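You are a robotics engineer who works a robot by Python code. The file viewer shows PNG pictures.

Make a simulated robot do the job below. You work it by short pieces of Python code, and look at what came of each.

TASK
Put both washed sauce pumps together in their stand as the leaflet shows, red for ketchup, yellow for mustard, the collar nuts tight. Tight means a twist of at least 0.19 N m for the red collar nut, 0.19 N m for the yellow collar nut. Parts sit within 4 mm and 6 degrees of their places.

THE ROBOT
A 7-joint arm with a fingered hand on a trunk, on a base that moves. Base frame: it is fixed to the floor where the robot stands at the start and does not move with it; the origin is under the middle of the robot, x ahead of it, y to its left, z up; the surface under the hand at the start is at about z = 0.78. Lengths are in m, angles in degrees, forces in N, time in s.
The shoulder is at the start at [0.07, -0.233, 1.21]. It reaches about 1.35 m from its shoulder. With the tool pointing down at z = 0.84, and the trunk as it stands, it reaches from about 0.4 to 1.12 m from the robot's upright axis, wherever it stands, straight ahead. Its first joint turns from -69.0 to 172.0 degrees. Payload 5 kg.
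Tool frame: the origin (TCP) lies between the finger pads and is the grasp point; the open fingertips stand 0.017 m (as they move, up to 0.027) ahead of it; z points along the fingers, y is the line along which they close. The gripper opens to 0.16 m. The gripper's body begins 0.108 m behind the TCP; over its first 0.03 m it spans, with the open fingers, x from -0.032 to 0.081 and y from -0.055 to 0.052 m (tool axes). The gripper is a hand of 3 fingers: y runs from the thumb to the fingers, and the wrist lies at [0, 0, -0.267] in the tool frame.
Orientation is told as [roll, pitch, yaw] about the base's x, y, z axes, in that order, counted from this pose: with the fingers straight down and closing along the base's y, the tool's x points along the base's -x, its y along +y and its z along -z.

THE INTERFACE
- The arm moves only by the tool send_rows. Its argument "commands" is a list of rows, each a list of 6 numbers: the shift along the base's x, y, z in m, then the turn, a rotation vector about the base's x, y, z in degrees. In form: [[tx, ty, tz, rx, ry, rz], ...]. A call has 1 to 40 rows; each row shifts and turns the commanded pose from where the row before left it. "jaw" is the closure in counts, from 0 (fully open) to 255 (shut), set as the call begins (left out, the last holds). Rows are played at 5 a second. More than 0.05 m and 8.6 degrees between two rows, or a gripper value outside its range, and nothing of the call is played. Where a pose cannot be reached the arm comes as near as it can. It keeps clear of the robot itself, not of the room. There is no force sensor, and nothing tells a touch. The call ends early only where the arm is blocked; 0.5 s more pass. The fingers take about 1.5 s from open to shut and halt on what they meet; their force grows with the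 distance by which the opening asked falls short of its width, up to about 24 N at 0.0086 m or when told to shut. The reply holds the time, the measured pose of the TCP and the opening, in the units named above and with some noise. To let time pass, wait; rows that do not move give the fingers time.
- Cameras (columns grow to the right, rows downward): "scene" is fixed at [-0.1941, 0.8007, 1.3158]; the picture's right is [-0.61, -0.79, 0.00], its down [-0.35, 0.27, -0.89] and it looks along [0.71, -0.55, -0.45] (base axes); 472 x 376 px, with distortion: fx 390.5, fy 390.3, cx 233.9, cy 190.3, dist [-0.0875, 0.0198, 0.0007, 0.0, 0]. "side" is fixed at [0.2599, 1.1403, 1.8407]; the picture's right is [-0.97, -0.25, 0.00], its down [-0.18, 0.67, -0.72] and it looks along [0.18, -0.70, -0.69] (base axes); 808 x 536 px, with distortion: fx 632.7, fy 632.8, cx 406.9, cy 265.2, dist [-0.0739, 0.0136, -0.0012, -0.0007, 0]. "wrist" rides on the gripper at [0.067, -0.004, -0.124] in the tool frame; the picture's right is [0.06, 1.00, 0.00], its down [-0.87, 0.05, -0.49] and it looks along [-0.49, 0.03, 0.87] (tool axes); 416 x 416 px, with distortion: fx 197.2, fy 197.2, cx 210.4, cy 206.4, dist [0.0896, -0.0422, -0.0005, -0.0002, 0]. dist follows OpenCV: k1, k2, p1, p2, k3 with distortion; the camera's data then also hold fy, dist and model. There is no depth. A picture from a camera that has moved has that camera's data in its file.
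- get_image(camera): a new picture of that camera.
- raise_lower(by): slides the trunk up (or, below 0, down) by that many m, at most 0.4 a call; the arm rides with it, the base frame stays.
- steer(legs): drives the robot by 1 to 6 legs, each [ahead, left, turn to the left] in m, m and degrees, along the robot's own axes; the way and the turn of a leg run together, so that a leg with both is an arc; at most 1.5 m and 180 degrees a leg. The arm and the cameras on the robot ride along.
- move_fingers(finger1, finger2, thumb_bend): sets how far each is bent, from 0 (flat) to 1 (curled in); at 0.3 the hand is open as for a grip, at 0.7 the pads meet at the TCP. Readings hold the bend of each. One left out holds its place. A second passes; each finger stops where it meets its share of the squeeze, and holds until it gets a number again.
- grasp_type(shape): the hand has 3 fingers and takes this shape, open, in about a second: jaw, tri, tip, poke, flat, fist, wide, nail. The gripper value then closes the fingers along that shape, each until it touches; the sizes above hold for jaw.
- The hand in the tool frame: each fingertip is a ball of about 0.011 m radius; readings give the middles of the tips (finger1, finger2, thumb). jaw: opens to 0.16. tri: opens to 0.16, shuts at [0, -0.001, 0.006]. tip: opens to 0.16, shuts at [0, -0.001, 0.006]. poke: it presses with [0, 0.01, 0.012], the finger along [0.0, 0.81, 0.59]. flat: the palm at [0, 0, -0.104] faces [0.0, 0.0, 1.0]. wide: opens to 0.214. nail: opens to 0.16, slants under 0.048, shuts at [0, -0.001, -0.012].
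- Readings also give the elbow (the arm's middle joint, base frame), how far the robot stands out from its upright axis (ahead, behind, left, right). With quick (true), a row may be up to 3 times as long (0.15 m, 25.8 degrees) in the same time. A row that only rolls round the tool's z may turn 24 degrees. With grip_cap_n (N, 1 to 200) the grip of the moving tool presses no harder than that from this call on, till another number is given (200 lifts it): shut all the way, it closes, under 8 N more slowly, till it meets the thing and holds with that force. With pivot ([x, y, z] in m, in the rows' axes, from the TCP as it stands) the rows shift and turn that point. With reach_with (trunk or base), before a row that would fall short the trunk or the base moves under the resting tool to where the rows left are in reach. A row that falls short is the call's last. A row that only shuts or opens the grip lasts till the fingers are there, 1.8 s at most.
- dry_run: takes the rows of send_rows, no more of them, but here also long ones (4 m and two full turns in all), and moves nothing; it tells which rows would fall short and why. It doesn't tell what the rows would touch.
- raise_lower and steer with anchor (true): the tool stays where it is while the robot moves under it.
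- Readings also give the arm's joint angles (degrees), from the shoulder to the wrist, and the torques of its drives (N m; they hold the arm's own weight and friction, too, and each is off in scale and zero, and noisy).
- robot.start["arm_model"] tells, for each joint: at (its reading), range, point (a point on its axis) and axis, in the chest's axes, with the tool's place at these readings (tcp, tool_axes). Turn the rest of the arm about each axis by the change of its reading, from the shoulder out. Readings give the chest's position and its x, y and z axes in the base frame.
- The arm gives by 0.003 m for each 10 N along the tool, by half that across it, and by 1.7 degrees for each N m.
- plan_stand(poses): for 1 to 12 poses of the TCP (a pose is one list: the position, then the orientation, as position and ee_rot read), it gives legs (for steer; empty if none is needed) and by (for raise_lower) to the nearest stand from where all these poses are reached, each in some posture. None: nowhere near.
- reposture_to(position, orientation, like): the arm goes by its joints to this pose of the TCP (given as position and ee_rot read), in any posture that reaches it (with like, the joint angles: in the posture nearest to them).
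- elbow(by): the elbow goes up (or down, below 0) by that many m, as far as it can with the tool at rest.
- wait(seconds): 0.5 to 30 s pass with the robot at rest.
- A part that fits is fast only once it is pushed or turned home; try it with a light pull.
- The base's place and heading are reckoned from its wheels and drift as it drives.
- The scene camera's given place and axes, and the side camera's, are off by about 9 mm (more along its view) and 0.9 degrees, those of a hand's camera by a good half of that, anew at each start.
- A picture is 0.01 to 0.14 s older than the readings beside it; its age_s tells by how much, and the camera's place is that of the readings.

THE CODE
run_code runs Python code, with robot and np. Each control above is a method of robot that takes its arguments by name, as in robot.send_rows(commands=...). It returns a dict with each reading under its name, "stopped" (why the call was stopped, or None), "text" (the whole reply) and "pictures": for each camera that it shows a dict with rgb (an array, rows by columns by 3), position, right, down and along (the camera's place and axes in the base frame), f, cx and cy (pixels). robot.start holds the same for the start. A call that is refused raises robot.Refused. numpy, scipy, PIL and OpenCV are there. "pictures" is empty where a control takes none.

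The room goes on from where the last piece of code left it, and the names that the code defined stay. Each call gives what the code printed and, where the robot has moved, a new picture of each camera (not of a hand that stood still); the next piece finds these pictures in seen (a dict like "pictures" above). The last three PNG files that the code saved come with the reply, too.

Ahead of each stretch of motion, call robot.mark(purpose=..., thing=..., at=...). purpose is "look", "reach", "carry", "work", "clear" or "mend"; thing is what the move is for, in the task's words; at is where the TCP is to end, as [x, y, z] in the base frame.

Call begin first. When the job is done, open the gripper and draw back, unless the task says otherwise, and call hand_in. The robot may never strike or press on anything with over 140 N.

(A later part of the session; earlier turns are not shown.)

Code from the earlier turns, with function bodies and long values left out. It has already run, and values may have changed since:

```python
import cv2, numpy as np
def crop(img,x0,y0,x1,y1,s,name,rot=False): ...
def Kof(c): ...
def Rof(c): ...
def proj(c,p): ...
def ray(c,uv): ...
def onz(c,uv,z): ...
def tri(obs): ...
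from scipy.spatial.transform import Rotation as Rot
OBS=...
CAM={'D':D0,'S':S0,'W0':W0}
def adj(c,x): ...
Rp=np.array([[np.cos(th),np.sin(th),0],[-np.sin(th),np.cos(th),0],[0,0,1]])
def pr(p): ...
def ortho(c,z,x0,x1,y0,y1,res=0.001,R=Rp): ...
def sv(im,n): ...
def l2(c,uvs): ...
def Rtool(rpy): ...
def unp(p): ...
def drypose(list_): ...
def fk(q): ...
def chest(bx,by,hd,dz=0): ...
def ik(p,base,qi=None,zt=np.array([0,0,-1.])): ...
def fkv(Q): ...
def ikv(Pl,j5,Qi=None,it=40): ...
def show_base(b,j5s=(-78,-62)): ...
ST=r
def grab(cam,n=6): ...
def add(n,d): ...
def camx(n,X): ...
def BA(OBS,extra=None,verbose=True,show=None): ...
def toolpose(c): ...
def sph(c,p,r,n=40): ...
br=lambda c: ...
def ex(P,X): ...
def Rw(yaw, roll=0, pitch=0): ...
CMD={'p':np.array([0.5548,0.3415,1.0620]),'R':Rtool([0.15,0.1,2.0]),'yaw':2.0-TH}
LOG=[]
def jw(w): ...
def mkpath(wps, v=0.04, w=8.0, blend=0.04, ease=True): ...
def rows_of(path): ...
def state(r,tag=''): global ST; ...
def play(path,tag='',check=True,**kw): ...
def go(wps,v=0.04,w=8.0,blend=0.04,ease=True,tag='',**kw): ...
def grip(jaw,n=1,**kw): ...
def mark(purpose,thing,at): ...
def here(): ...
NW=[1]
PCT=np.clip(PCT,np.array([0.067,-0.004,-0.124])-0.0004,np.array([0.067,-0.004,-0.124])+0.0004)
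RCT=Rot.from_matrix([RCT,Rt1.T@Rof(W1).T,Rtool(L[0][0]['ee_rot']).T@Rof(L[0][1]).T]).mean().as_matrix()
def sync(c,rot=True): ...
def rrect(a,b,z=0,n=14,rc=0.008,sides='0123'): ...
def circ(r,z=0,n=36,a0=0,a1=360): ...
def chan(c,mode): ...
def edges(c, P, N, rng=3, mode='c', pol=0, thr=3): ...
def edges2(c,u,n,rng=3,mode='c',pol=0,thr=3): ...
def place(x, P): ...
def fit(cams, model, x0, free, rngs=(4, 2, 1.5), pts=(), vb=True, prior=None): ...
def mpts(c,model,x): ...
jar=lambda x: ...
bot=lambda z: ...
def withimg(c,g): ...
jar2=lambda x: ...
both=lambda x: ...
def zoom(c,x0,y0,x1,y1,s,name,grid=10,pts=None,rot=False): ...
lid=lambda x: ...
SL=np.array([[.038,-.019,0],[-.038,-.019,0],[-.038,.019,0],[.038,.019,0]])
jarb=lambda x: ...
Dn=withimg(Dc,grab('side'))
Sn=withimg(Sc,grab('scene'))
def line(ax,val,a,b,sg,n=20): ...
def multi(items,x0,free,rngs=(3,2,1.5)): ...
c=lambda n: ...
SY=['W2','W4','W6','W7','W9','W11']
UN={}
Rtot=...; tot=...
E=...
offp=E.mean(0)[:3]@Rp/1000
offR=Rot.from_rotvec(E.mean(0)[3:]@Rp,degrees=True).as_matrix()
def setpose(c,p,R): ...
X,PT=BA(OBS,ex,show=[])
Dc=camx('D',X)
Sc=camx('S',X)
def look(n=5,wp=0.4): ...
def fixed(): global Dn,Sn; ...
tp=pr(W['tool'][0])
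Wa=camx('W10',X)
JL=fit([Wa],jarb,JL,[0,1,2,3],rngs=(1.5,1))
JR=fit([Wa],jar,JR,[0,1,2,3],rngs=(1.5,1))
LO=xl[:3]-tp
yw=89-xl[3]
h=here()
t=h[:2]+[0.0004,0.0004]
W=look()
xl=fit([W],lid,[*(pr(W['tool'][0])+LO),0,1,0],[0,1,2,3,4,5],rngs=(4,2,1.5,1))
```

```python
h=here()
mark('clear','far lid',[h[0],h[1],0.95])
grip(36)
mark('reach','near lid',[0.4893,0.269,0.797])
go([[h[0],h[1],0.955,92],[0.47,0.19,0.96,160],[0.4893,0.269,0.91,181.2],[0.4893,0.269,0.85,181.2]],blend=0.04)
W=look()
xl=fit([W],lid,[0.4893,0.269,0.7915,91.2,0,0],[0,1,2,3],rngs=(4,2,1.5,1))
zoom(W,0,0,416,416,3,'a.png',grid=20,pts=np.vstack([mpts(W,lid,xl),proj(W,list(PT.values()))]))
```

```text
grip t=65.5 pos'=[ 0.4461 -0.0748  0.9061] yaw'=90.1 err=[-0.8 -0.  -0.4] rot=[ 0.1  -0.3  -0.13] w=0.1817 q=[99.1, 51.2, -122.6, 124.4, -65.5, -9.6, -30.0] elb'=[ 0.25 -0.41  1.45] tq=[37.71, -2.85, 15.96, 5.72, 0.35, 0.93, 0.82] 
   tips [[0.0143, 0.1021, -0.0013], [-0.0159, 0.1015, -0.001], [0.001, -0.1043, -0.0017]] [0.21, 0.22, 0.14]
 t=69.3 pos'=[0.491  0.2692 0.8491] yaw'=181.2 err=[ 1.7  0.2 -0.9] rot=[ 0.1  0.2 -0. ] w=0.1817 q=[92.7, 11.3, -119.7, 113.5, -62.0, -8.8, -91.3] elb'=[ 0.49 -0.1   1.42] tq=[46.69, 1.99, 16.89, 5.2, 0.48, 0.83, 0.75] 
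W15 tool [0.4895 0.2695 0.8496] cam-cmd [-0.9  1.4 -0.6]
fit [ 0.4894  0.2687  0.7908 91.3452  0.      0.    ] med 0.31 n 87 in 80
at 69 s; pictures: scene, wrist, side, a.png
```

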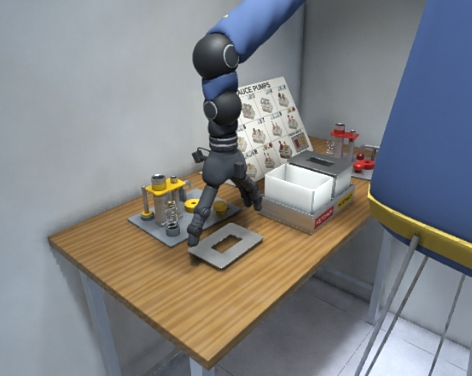

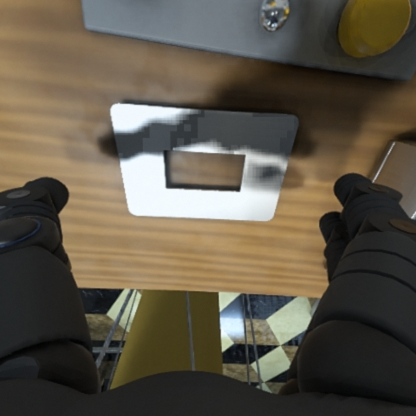

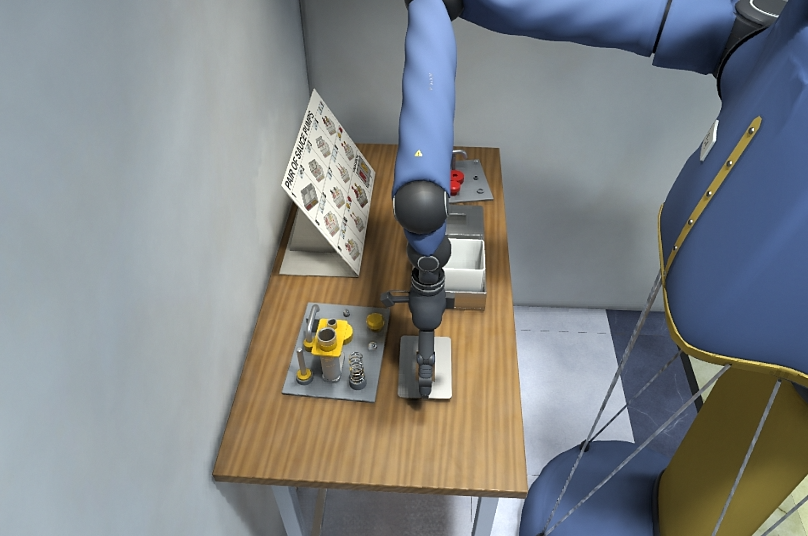

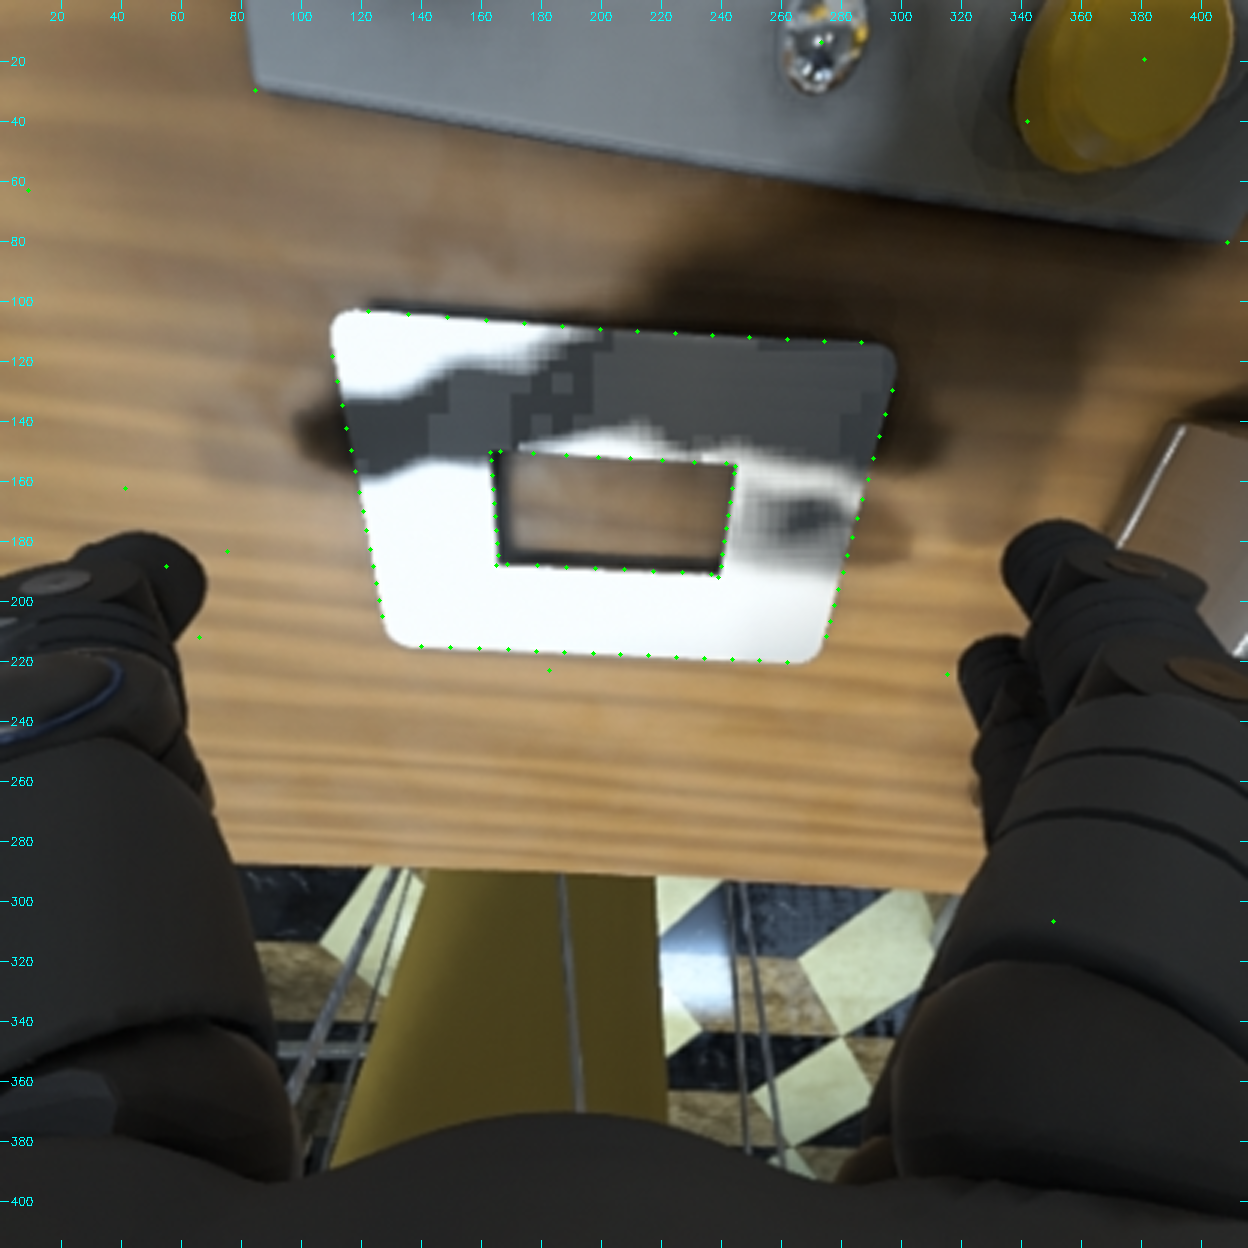

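```python
SL4=lambda x,c:list(map(tuple,proj(c,place(x,SL)[0])))
add('W15',dict(zip(['l1d','l1a','l1b','l1c'],SL4(xl,W))));add('W15',{'ytB':(84.5,29),'ytA':(410,80)})
go([[0.4893,0.2688,0.7965,181.3]],v=0.018)
r=grip(255,grip_cap_n=15)
mark('carry','near lid',[JL[0],JL[1],0.907])
go([[0.4893,0.2688,0.83,181.3]],v=0.012)
W=look();tp=pr(W['tool'][0])
xl=fit([W],lid,[0.4893,0.2688,0.824,91.3,0,0],[0,1,2,3,4,5],rngs=(5,2,1.5,1))
assert abs(xl[2]-0.824)<0.004
def rot2(v,a): a=np.radians(a);return np.array([v[0]*np.cos(a)-v[1]*np.sin(a),v[0]*np.sin(a)+v[1]*np.cos(a),*v[2:]])
dy=JL[3]-xl[3];LO=rot2(xl[:3]-tp,dy);yw=181.3+dy;t=JL[:2]-LO[:2]
go([[0.48,0.25,0.94,170],[t[0]+0.005,t[1]+0.03,0.955,yw+5],[*t,0.930,yw]],blend=0.05)
W=look()
xl=fit([W],lid,[*(pr(W['tool'][0])+LO),0,xl[4],xl[5]],[0,1,2,3,4,5],rngs=(3,2,1.5,1))
LR=fit([W],lambda x:[(*rrect(0.16,0.108,rc=0.012,sides='013'),'c',0),(*rrect(0.076,0.038,rc=0.003,n=8),'c',0)],[0.4462,-0.075,0.9005,0,0,0],[0,1,3],rngs=(3,2,1))
zoom(W,0,0,416,380,3,'a.png',pts=np.vstack([mpts(W,lid,xl),mpts(W,lid,LR)]));print(JL)
```

```text
t=70.7 pos'=[0.4888 0.2688 0.7966] yaw'=181.3 err=[-0.5 -0.   0.1] rot=[ 0.1  0.2 -0.2] w=0.1817 q=[88.4, 10.4, -122.4, 109.6, -59.4, -12.0, -94.3] elb'=[ 0.49 -0.09  1.38] tq=[46.76, 0.78, 16.84, 6.58, 0.56, 0.97, 0.77] 
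grip t=72.4 pos'=[0.4888 0.269  0.7971] yaw'=181.3 err=[-0.5  0.2  0.6] rot=[ 0.2  0.1 -0.2] w=0.1542 q=[88.4, 10.5, -122.4, 109.6, -59.3, -12.0, -94.3] elb'=[ 0.49 -0.1   1.38] tq=[46.65, 0.63, 16.09, 6.58, 0.4, 0.82, 0.76] 
   tips [[0.0154, 0.0846, 0.0066], [-0.0149, 0.0854, 0.0068], [-0.0001, -0.0897, 0.0051]] [0.33, 0.33, 0.31]
 t=73.9 pos'=[0.4893 0.2677 0.8294] yaw'=181.3 err=[ 0.  -1.1 -0.6] rot=[ 0.1  0.2 -0.2] w=0.1274 q=[90.7, 11.1, -120.8, 111.9, -61.0, -10.4, -92.6] elb'=[ 0.49 -0.1   1.4 ] tq=[46.5, 0.45, 16.58, 5.61, 0.39, 1.02, 0.82] 
W16 tool [0.4888 0.2687 0.8297] cam-cmd [-1.6  0.7 -0.5]
fit [ 0.4915  0.2708  0.8243 91.2763 -2.87    2.4413] med 0.22 n 41 in 39
 t=79.6 pos'=[0.4408 0.0418 0.9306] yaw'=90.2 err=[-0.5 -1.6  0.6] rot=[ 0.1  -0.1   0.14] w=0.0 q=[97.7, 39.6, -118.1, 128.6, -68.0, -9.8, -14.2] elb'=[ 0.35 -0.33  1.46] tq=[41.23, -0.97, 15.97, 5.98, 0.36, 0.89, 0.77] 
W17 tool [0.441  0.0431 0.9301] cam-cmd [-0.4  0.5 -0.3]
fit [ 0.4448  0.0415  0.9255  0.8867 -5.2471  6.5111] med 0.37 n 25 in 20
fit [ 0.4463 -0.0745  0.9005 -0.1365  0.      0.    ] med 0.13 n 17 in 17
[0.44334399 0.04074227 0.89735633 0.13337225 0.         0.        ]
at 80 s; pictures: scene, wrist, side, a.png
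```

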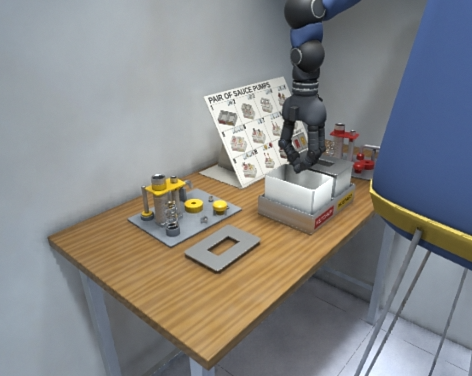

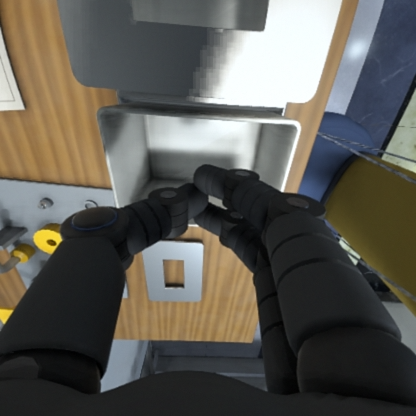

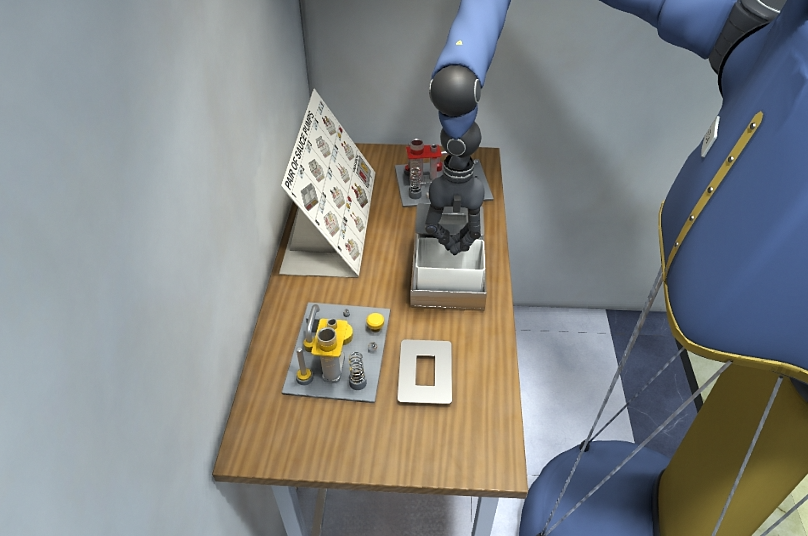

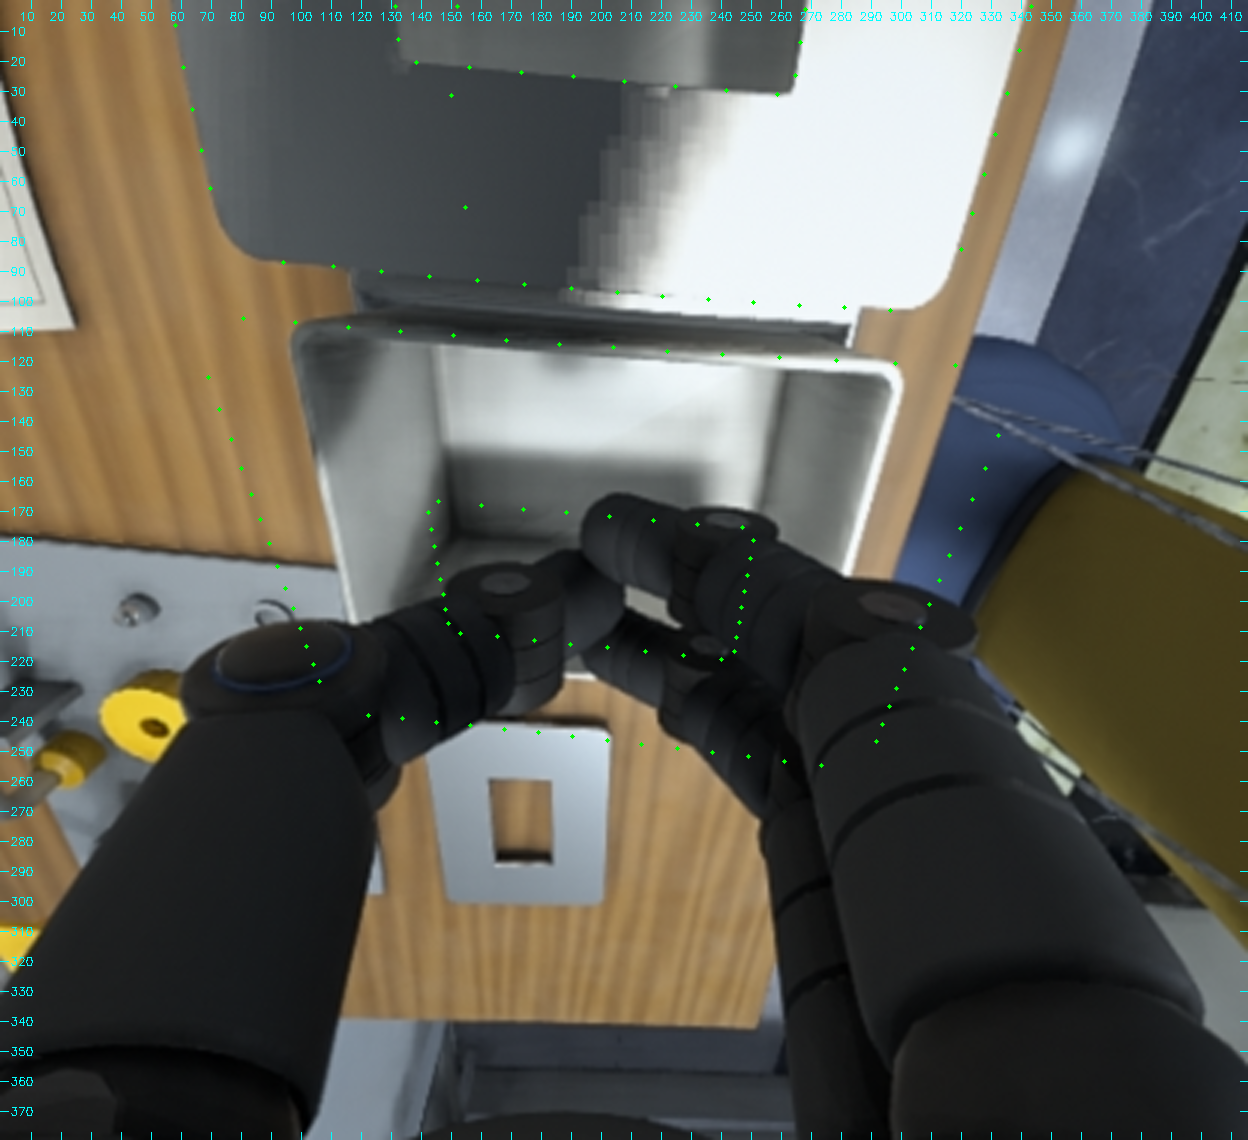

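```python
fixed()
xl=fit([W,Dn],lid,[0.489,0.281,0.7910,91.3,0,0],[0,1,3],rngs=(4,3,2,1.5))
sv(np.hstack([zoom(br(CAM['W16']),20,80,390,290,2,None),zoom(br(CAM['W12']),20,80,390,290,2,None)]),'a.png')
zoom(Dn,380,320,470,420,8,'b.png',pts=mpts(Dn,lid,xl))
sv(np.vstack([np.hstack([zoom(br(CAM[n]),40,160,120,240,7,None),zoom(br(CAM[n]),280,160,360,240,7,None)]) for n in('W12','W14')]),'c.png')
```

```text
fit [ 0.4888  0.2803  0.791  90.8655  0.      0.    ] med 0.25 n 171 in 163
at 80 s; pictures: a.png, b.png, c.png
```

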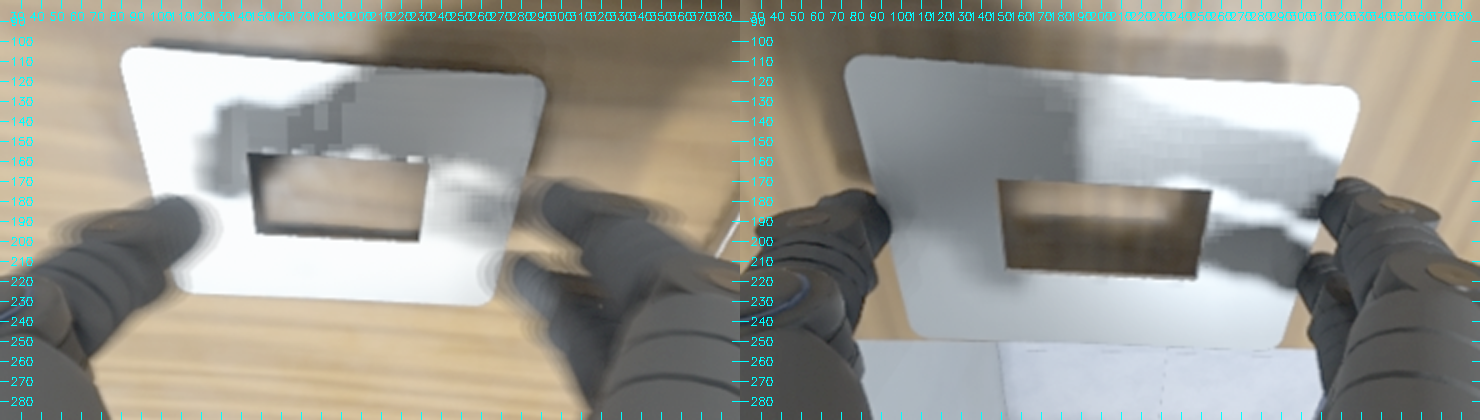

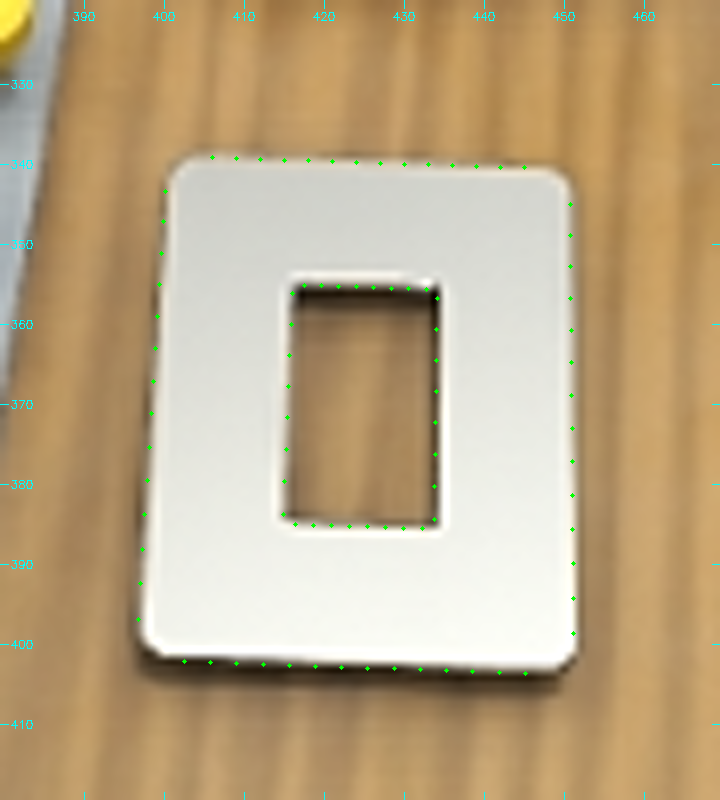

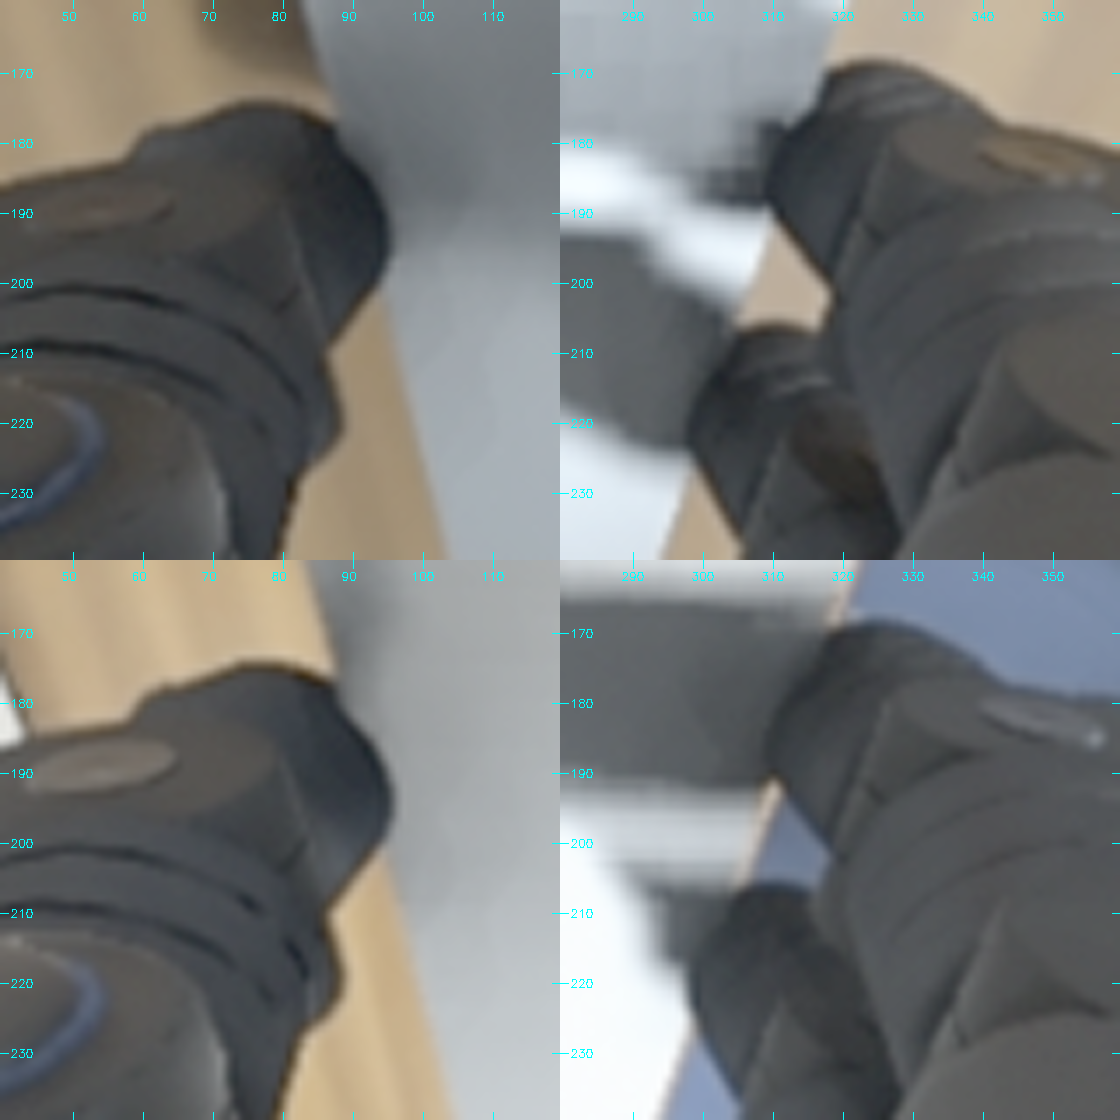

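```python
mark('mend','near lid',[0.4888,0.2803,0.795])
h=here()
go([[h[0],h[1]+0.005,0.965,95],[0.47,0.19,0.965,160],[0.4888,0.2803,0.91,180.9,0.6],[0.4888,0.2803,0.85,180.9,0.6]],blend=0.04,jaw=40)
W=look()
xl=fit([W],lid,[0.4888,0.2803,0.791,90.9,0,0],[0,1,2,3],rngs=(4,2,1.5,1))
assert np.abs(xl[:2]-[0.4888,0.2803]).max()<0.003
go([[xl[0],xl[1]+0.0005,0.7945,xl[3]+90,0.6]],v=0.015)
r=grip(255,grip_cap_n=11)
W=look()
fixed()
sv(np.hstack([zoom(br(W),40,160,120,240,7,None),zoom(br(W),280,160,360,240,7,None)]),'a.png')
```

```text
t=83.0 pos'=[0.4921 0.2797 0.8504] yaw'=180.9 err=[ 3.3 -0.6  0.4] rot=[ 0.3  0.1 -0.1] w=0.1793 q=[92.2, 10.0, -119.5, 112.3, -62.4, -8.7, -90.7] elb'=[ 0.49 -0.09  1.42] tq=[46.47, 1.94, 16.8, 5.5, 0.44, 0.87, 0.76] 
W18 tool [0.4903 0.2804 0.8503] cam-cmd [1.7 1.  0.7]
fit [ 0.4867  0.2807  0.7916 90.9044  0.      0.    ] med 0.28 n 87 in 82
 t=84.4 pos'=[0.4893 0.2816 0.7949] yaw'=180.9 err=[2.6 0.4 0.4] rot=[ 0.4   0.21 -0.21] w=0.1793 q=[87.8, 9.2, -121.8, 108.8, -60.3, -12.0, -93.1] elb'=[ 0.5  -0.08  1.37] tq=[47.33, 0.69, 16.82, 6.48, 0.45, 0.9, 0.75] 
grip t=85.7 pos'=[0.4876 0.2812 0.7954] yaw'=180.9 err=[0.9 0.  0.9] rot=[ 0.4   0.11 -0.2 ] w=0.1554 q=[87.9, 9.2, -121.7, 108.9, -60.3, -12.0, -93.1] elb'=[ 0.49 -0.09  1.37] tq=[45.81, 0.08, 15.34, 5.32, 0.18, 0.97, 0.84] 
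   tips [[0.0153, 0.0876, 0.0068], [-0.0158, 0.0894, 0.0068], [-0.0001, -0.0908, 0.0036]] [0.31, 0.31, 0.31]
W19 tool [0.4872 0.2812 0.7951] cam-cmd [ 0.6 -0.   1. ]
at 86 s; pictures: scene, wrist, side, a.png
```

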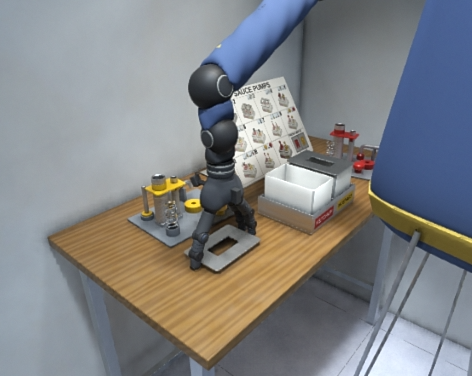

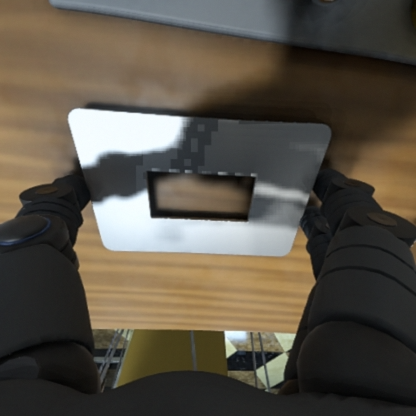

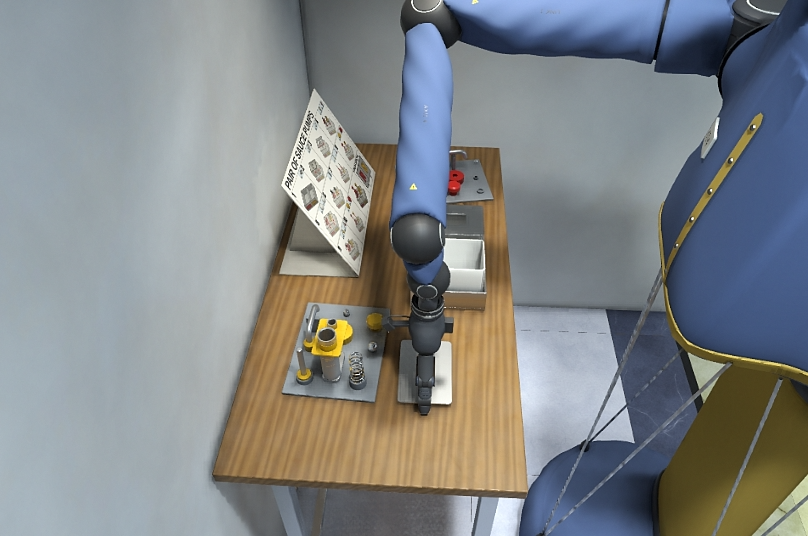

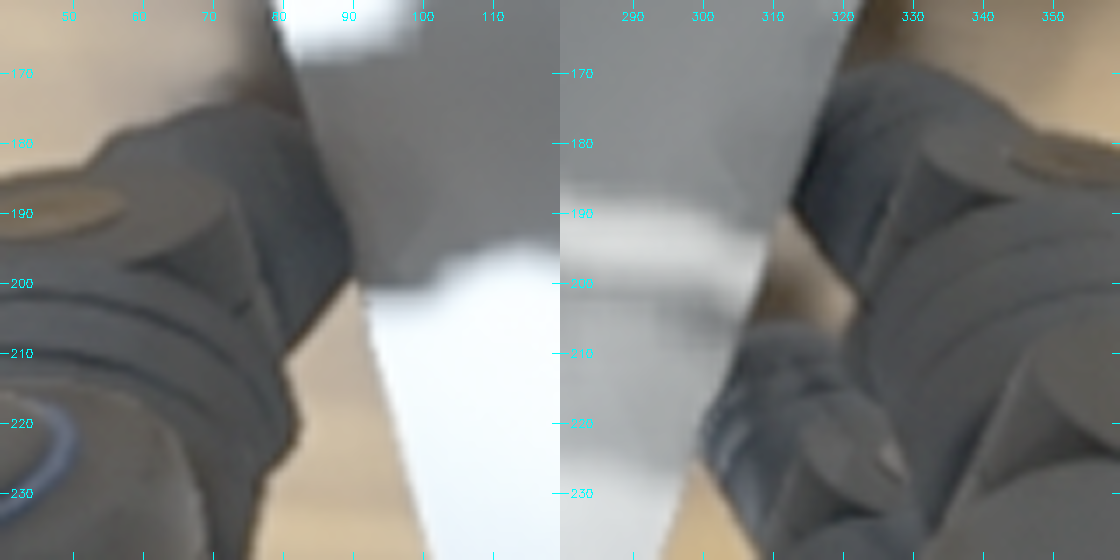

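```python
def span(r=None):
    t=np.array((r or ST)['fingertips']);return (t[0,1]+t[1,1])/2-t[2,1]
s0=span();h=here()
mark('carry','near lid',[JL[0],JL[1],0.906])
go([[h[0],h[1],0.815,h[3],0.6]],v=0.008);print(span(),s0)
assert span()>s0-0.003
W=look();tp=pr(W['tool'][0])
xl=fit([W],lid,[0.4872,0.2807,tp[2]-0.004,90.9,0,0],[0,1,2,3,4,5],rngs=(5,2,1.5,1))
assert abs(xl[2]-tp[2]+0.004)<0.003 and len(np.concatenate([e[4][e[4]] for e in fit.E]))>65
dy=JL[3]-xl[3];LO=rot2(xl[:3]-tp,dy);yw=h[3]+dy;t=JL[:2]-LO[:2];print(LO)
go([[0.48,0.27,0.94,170,0.4],[t[0]+0.005,t[1]+0.03,0.955,yw+5,0.3],[*t,0.930,yw,0.3]],blend=0.05);print(span())
W=look()
xl=fit([W],lid,[*(pr(W['tool'][0])+LO),0,0,0],[0,1,2,3,4,5],rngs=(4,2,1.5,1))
LR=fit([W],lambda x:[(*rrect(0.16,0.108,rc=0.012,sides='013'),'c',0),(*rrect(0.076,0.038,rc=0.003,n=8),'c',0)],[0.4462,-0.075,0.9005,0,0,0],[0,1,3],rngs=(3,2,1))
zoom(W,0,0,416,380,3,'a.png',pts=np.vstack([mpts(W,lid,xl),mpts(W,lid,LR)]));print(JL)
```

```text
t=87.0 pos'=[0.4866 0.2811 0.8164] yaw'=180.9 err=[-0.2 -0.1  1.4] rot=[ 0.4   0.11 -0.2 ] w=0.1536 q=[89.3, 9.6, -120.7, 110.5, -61.4, -11.2, -91.9] elb'=[ 0.49 -0.09  1.39] tq=[47.06, 0.19, 17.55, 5.95, 0.36, 0.99, 0.81] 
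0.17570000000000002 0.17930000000000001
Traceback (most recent call last):
  File "code41", line 7, in <module>
    assert span()>s0-0.003
           ^^^^^^^^^^^^^^^
AssertionError
at 87 s; pictures: scene, wrist, side
```

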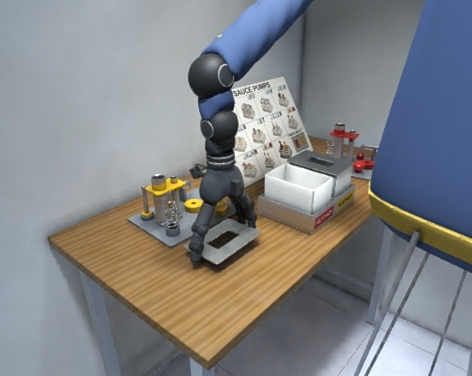

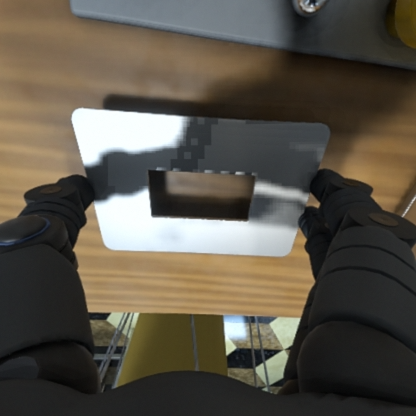

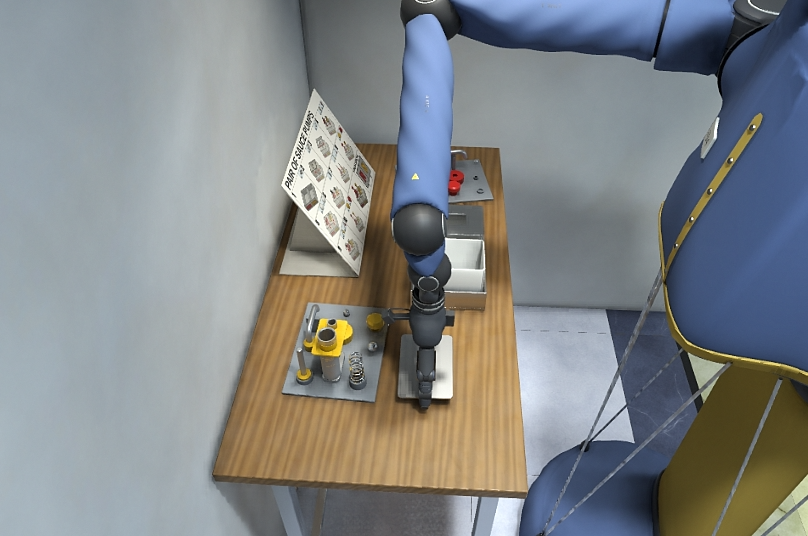

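```python
def inhand(c,x):
    p,R=c['tool'];return (R.T@(unp(x[:3])-p)*1000).round(1)
W=look();tp=pr(W['tool'][0])
xl=fit([W],lid,[0.4872,0.2807,tp[2]-0.005,90.9,0,0],[0,1,2,3,4,5],rngs=(4,2,1.5,1));print(inhand(W,xl),ST['fingertips'])
Wp=camx('W19',X);xp=fit([Wp],lid,[0.4872,0.2807,0.7915,90.9,0,0],[0,1,2,3,4,5],rngs=(4,2,1.5,1));print(inhand(Wp,xp))
Wq=camx('W13',X);xq=fit([Wq],lid,[0.4451,-0.0755,0.9229,0.37,2.2,-0.4],[0,1,2,3,4,5],rngs=(2,1.5,1));print(inhand(Wq,xq))
r=robot.wait(seconds=0.5);state(r);print(span(),r['fingertips'])
W=look();xl=fit([W],lid,xl,[0,1,2,3,4,5],rngs=(2,1.5,1));print(inhand(W,xl))
```

```text
W20 tool [0.4868 0.2811 0.8154] cam-cmd [ 0.3 -0.3  0.1]
fit [ 0.4866  0.2812  0.8101 90.9531  2.1311  0.8426] med 0.25 n 79 in 71
[-0.2 -0.2  5.4] [[0.0148, 0.0872, 0.0069], [-0.0148, 0.0874, 0.0059], [0.0003, -0.0884, 0.0053]]
fit [ 0.4869  0.2815  0.7913 90.9325  0.7491  0.4114] med 0.17 n 80 in 74
[-0.2 -0.3  3.8]
fit [ 0.445  -0.0755  0.9229  0.2987  2.2345 -0.5469] med 0.24 n 73 in 66
[-0.2  0.7  6.7]
 t=87.5 pos'=[0.4867 0.2811 0.8162] yaw'=180.9 err=[-0.1 -0.1  1.2] rot=[ 0.4   0.11 -0.2 ] w=0.1536 q=[89.3, 9.6, -120.7, 110.5, -61.4, -11.1, -91.9] elb'=[ 0.49 -0.09  1.39] tq=[47.59, 0.42, 17.43, 6.03, 0.52, 0.85, 0.78] 
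0.17570000000000002 [[0.0148, 0.0872, 0.0069], [-0.0148, 0.0874, 0.0059], [0.0003, -0.0884, 0.0053]]
W21 tool [0.4868 0.281  0.8153] cam-cmd [ 0.4 -0.4 -0.1]
fit [ 0.4866  0.2811  0.8099 90.9224  2.1525  0.8339] med 0.22 n 79 in 72
[-0.2 -0.2  5.4]
at 88 s; pictures: scene, wrist, side
```

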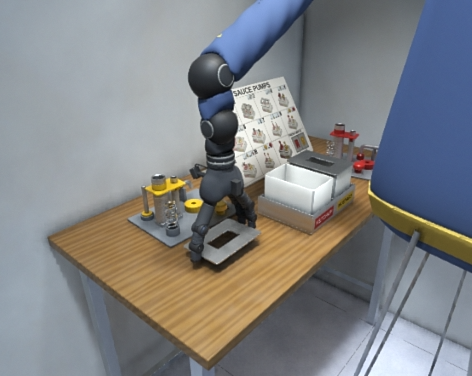

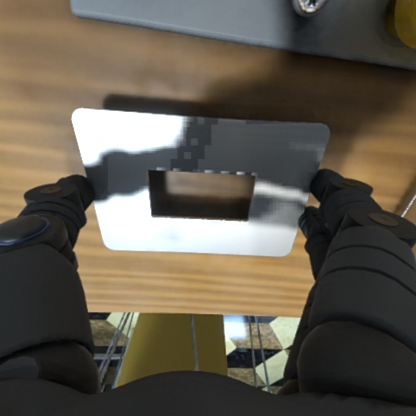

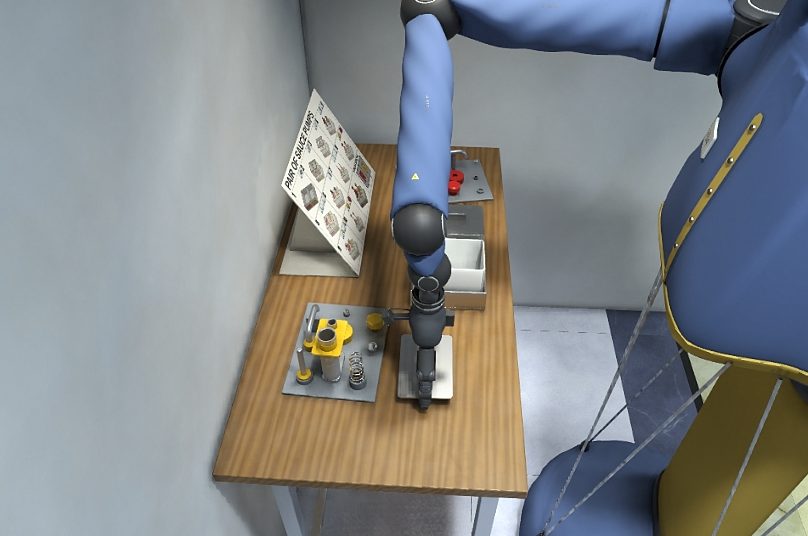

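```python
tp=pr(W['tool'][0]);h=here()
dy=JL[3]-xl[3];LO=rot2(xl[:3]-tp,dy);yw=h[3]+dy;t=JL[:2]-LO[:2];print(LO)
go([[0.48,0.27,0.94,170,0.4],[t[0]+0.005,t[1]+0.03,0.95,yw+5,0],[*t,0.930,yw,0]],blend=0.05,v=0.03,w=7);print(span())
W=look()
xl=fit([W],lid,[*(pr(W['tool'][0])+LO),0,2,0],[0,1,2,3,4,5],rngs=(4,2,1.5,1))
lidp=lambda x:[(*rrect(0.16,0.108,rc=0.012,sides='012'),'c',0),(*rrect(0.076,0.038,rc=0.003,n=8),'c',0)]
LR=fit([W],lidp,[0.4462,-0.075,0.9005,0,0,0],[0,1,3],rngs=(3,2,1))
zoom(W,0,0,416,380,3,'a.png',pts=np.vstack([mpts(W,lid,xl),mpts(W,lid,LR)]));print(JL)
```

```text
[ 0.00014769  0.00021082 -0.00536866]
 t=91.4 pos'=[0.4434 0.0395 0.9304] yaw'=90.1 err=[ 0.2 -1.   0.4] rot=[-0.1  -0.2  -0.02] w=0.1536 q=[96.7, 40.0, -117.0, 128.0, -69.0, -10.1, -14.6] elb'=[ 0.34 -0.34  1.45] tq=[42.04, -1.1, 16.57, 5.75, 0.36, 0.94, 0.74] 
0.17570000000000002
W22 tool [0.4434 0.0405 0.93  ] cam-cmd [ 0.6  0.8 -0.4]
fit [0.4439 0.0406 0.9244 0.017  1.9223 0.527 ] med 0.22 n 72 in 66
fit [ 0.4461 -0.0752  0.9005  0.1638  0.      0.    ] med 0.19 n 28 in 26
[0.44334399 0.04074227 0.89735633 0.13337225 0.         0.        ]
at 91 s; pictures: scene, wrist, side, a.png
```

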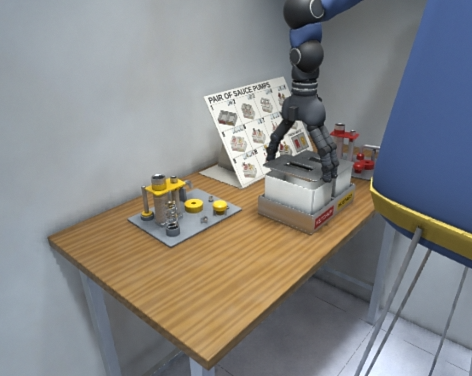

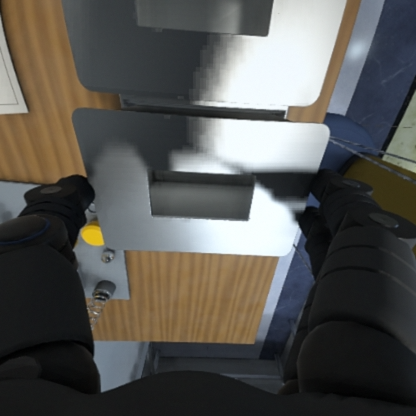

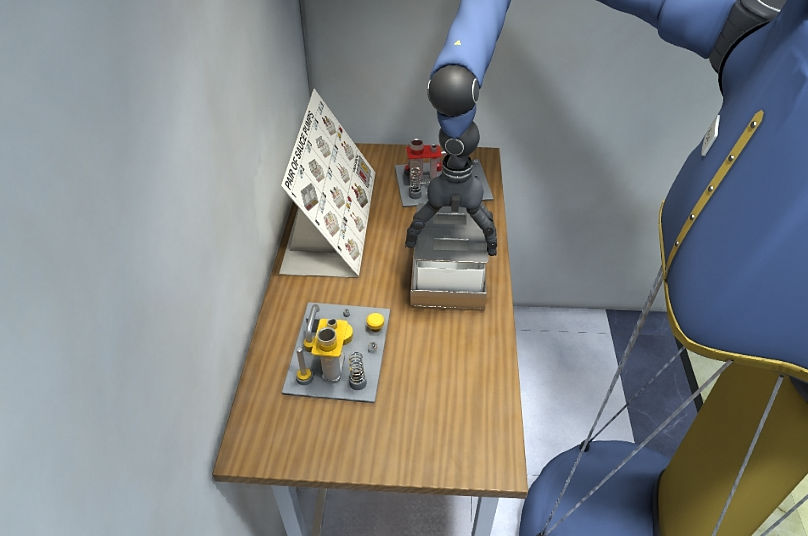

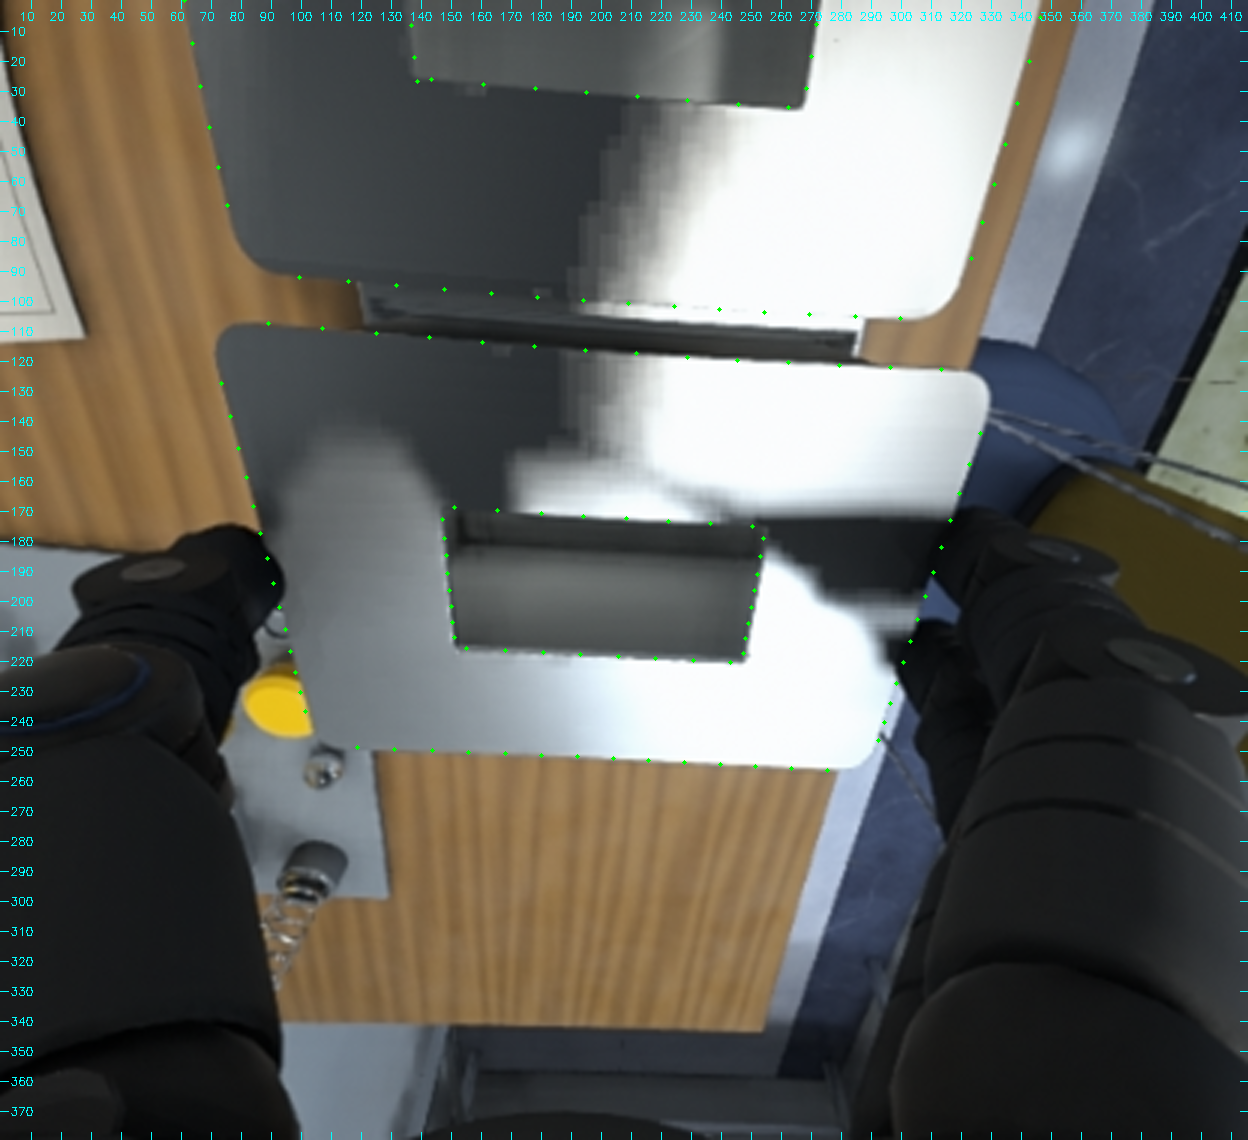

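```python
h=here();t=h[:2]+[-0.0004,0.0001]
go([[*t,0.9052,h[3]+0.1]],v=0.005)
mark('clear','near lid',[t[0],t[1],0.96])
grip(36)
go([[*t,0.94,h[3]],[t[0]+0.01,t[1],0.985,h[3]-5]],blend=0.02)
W=look();WLID=W
LL=fit([W],lid,[JL[0],JL[1],0.9005,0,0,0],[0,1,2,3,4,5],rngs=(3,2,1))
LR=fit([W],lid,[0.4461,-0.0752,0.9005,0,0,0],[0,1,2,3,4,5],rngs=(3,2,1))
zoom(W,60,0,360,260,4,'a.png',pts=np.vstack([mpts(W,lid,LL),mpts(W,lid,LR)]))
W1c=camx('W1',X)
sv(np.hstack([ortho(W1c,z,0.63,0.72,0.22,0.345,0.0002) for z in(0.9224,0.8985)]),'b.png')
```

```text
t=92.9 pos'=[0.4435 0.0404 0.9056] yaw'=90.2 err=[ 0.7 -0.2  0.4] rot=[-0.1  -0.2  -0.12] w=0.1528 q=[94.4, 39.6, -117.6, 126.6, -68.0, -12.1, -15.7] elb'=[ 0.34 -0.33  1.43] tq=[42.2, 0.34, 15.98, 6.44, 0.29, 0.72, 0.72] 
grip t=94.3 pos'=[0.443  0.0405 0.9052] yaw'=90.2 err=[ 0.2 -0.2  0. ] rot=[-0.1  -0.3  -0.02] w=0.185 q=[94.4, 39.6, -117.6, 126.7, -68.0, -12.2, -15.8] elb'=[ 0.34 -0.34  1.43] tq=[40.88, -0.25, 15.67, 6.26, 0.46, 0.97, 0.81] 
   tips [[0.0144, 0.1023, -0.0016], [-0.0148, 0.103, -0.0016], [0.0004, -0.1037, -0.003]] [0.21, 0.21, 0.11]
 t=96.1 pos'=[0.4524 0.0393 0.9863] yaw'=85.1 err=[-0.4 -1.3  1.3] rot=[ 0.09 -0.11  0.18] w=0.1852 q=[101.4, 40.7, -114.0, 129.6, -71.8, -4.0, -8.5] elb'=[ 0.33 -0.34  1.49] tq=[40.21, -2.84, 16.42, 4.36, 0.5, 0.88, 0.83] 
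W23 tool [0.4528 0.0407 0.9854] cam-cmd [0.6 1.5 0.1]
fit [0.4446 0.0401 0.8993 0.0157 1.0711 0.6017] med 0.14 n 88 in 87
fit [ 0.4456 -0.0755  0.8992 -0.2087 -0.1134 -1.4287] med 0.14 n 43 in 41
at 96 s; pictures: scene, wrist, side, a.png, b.png
```

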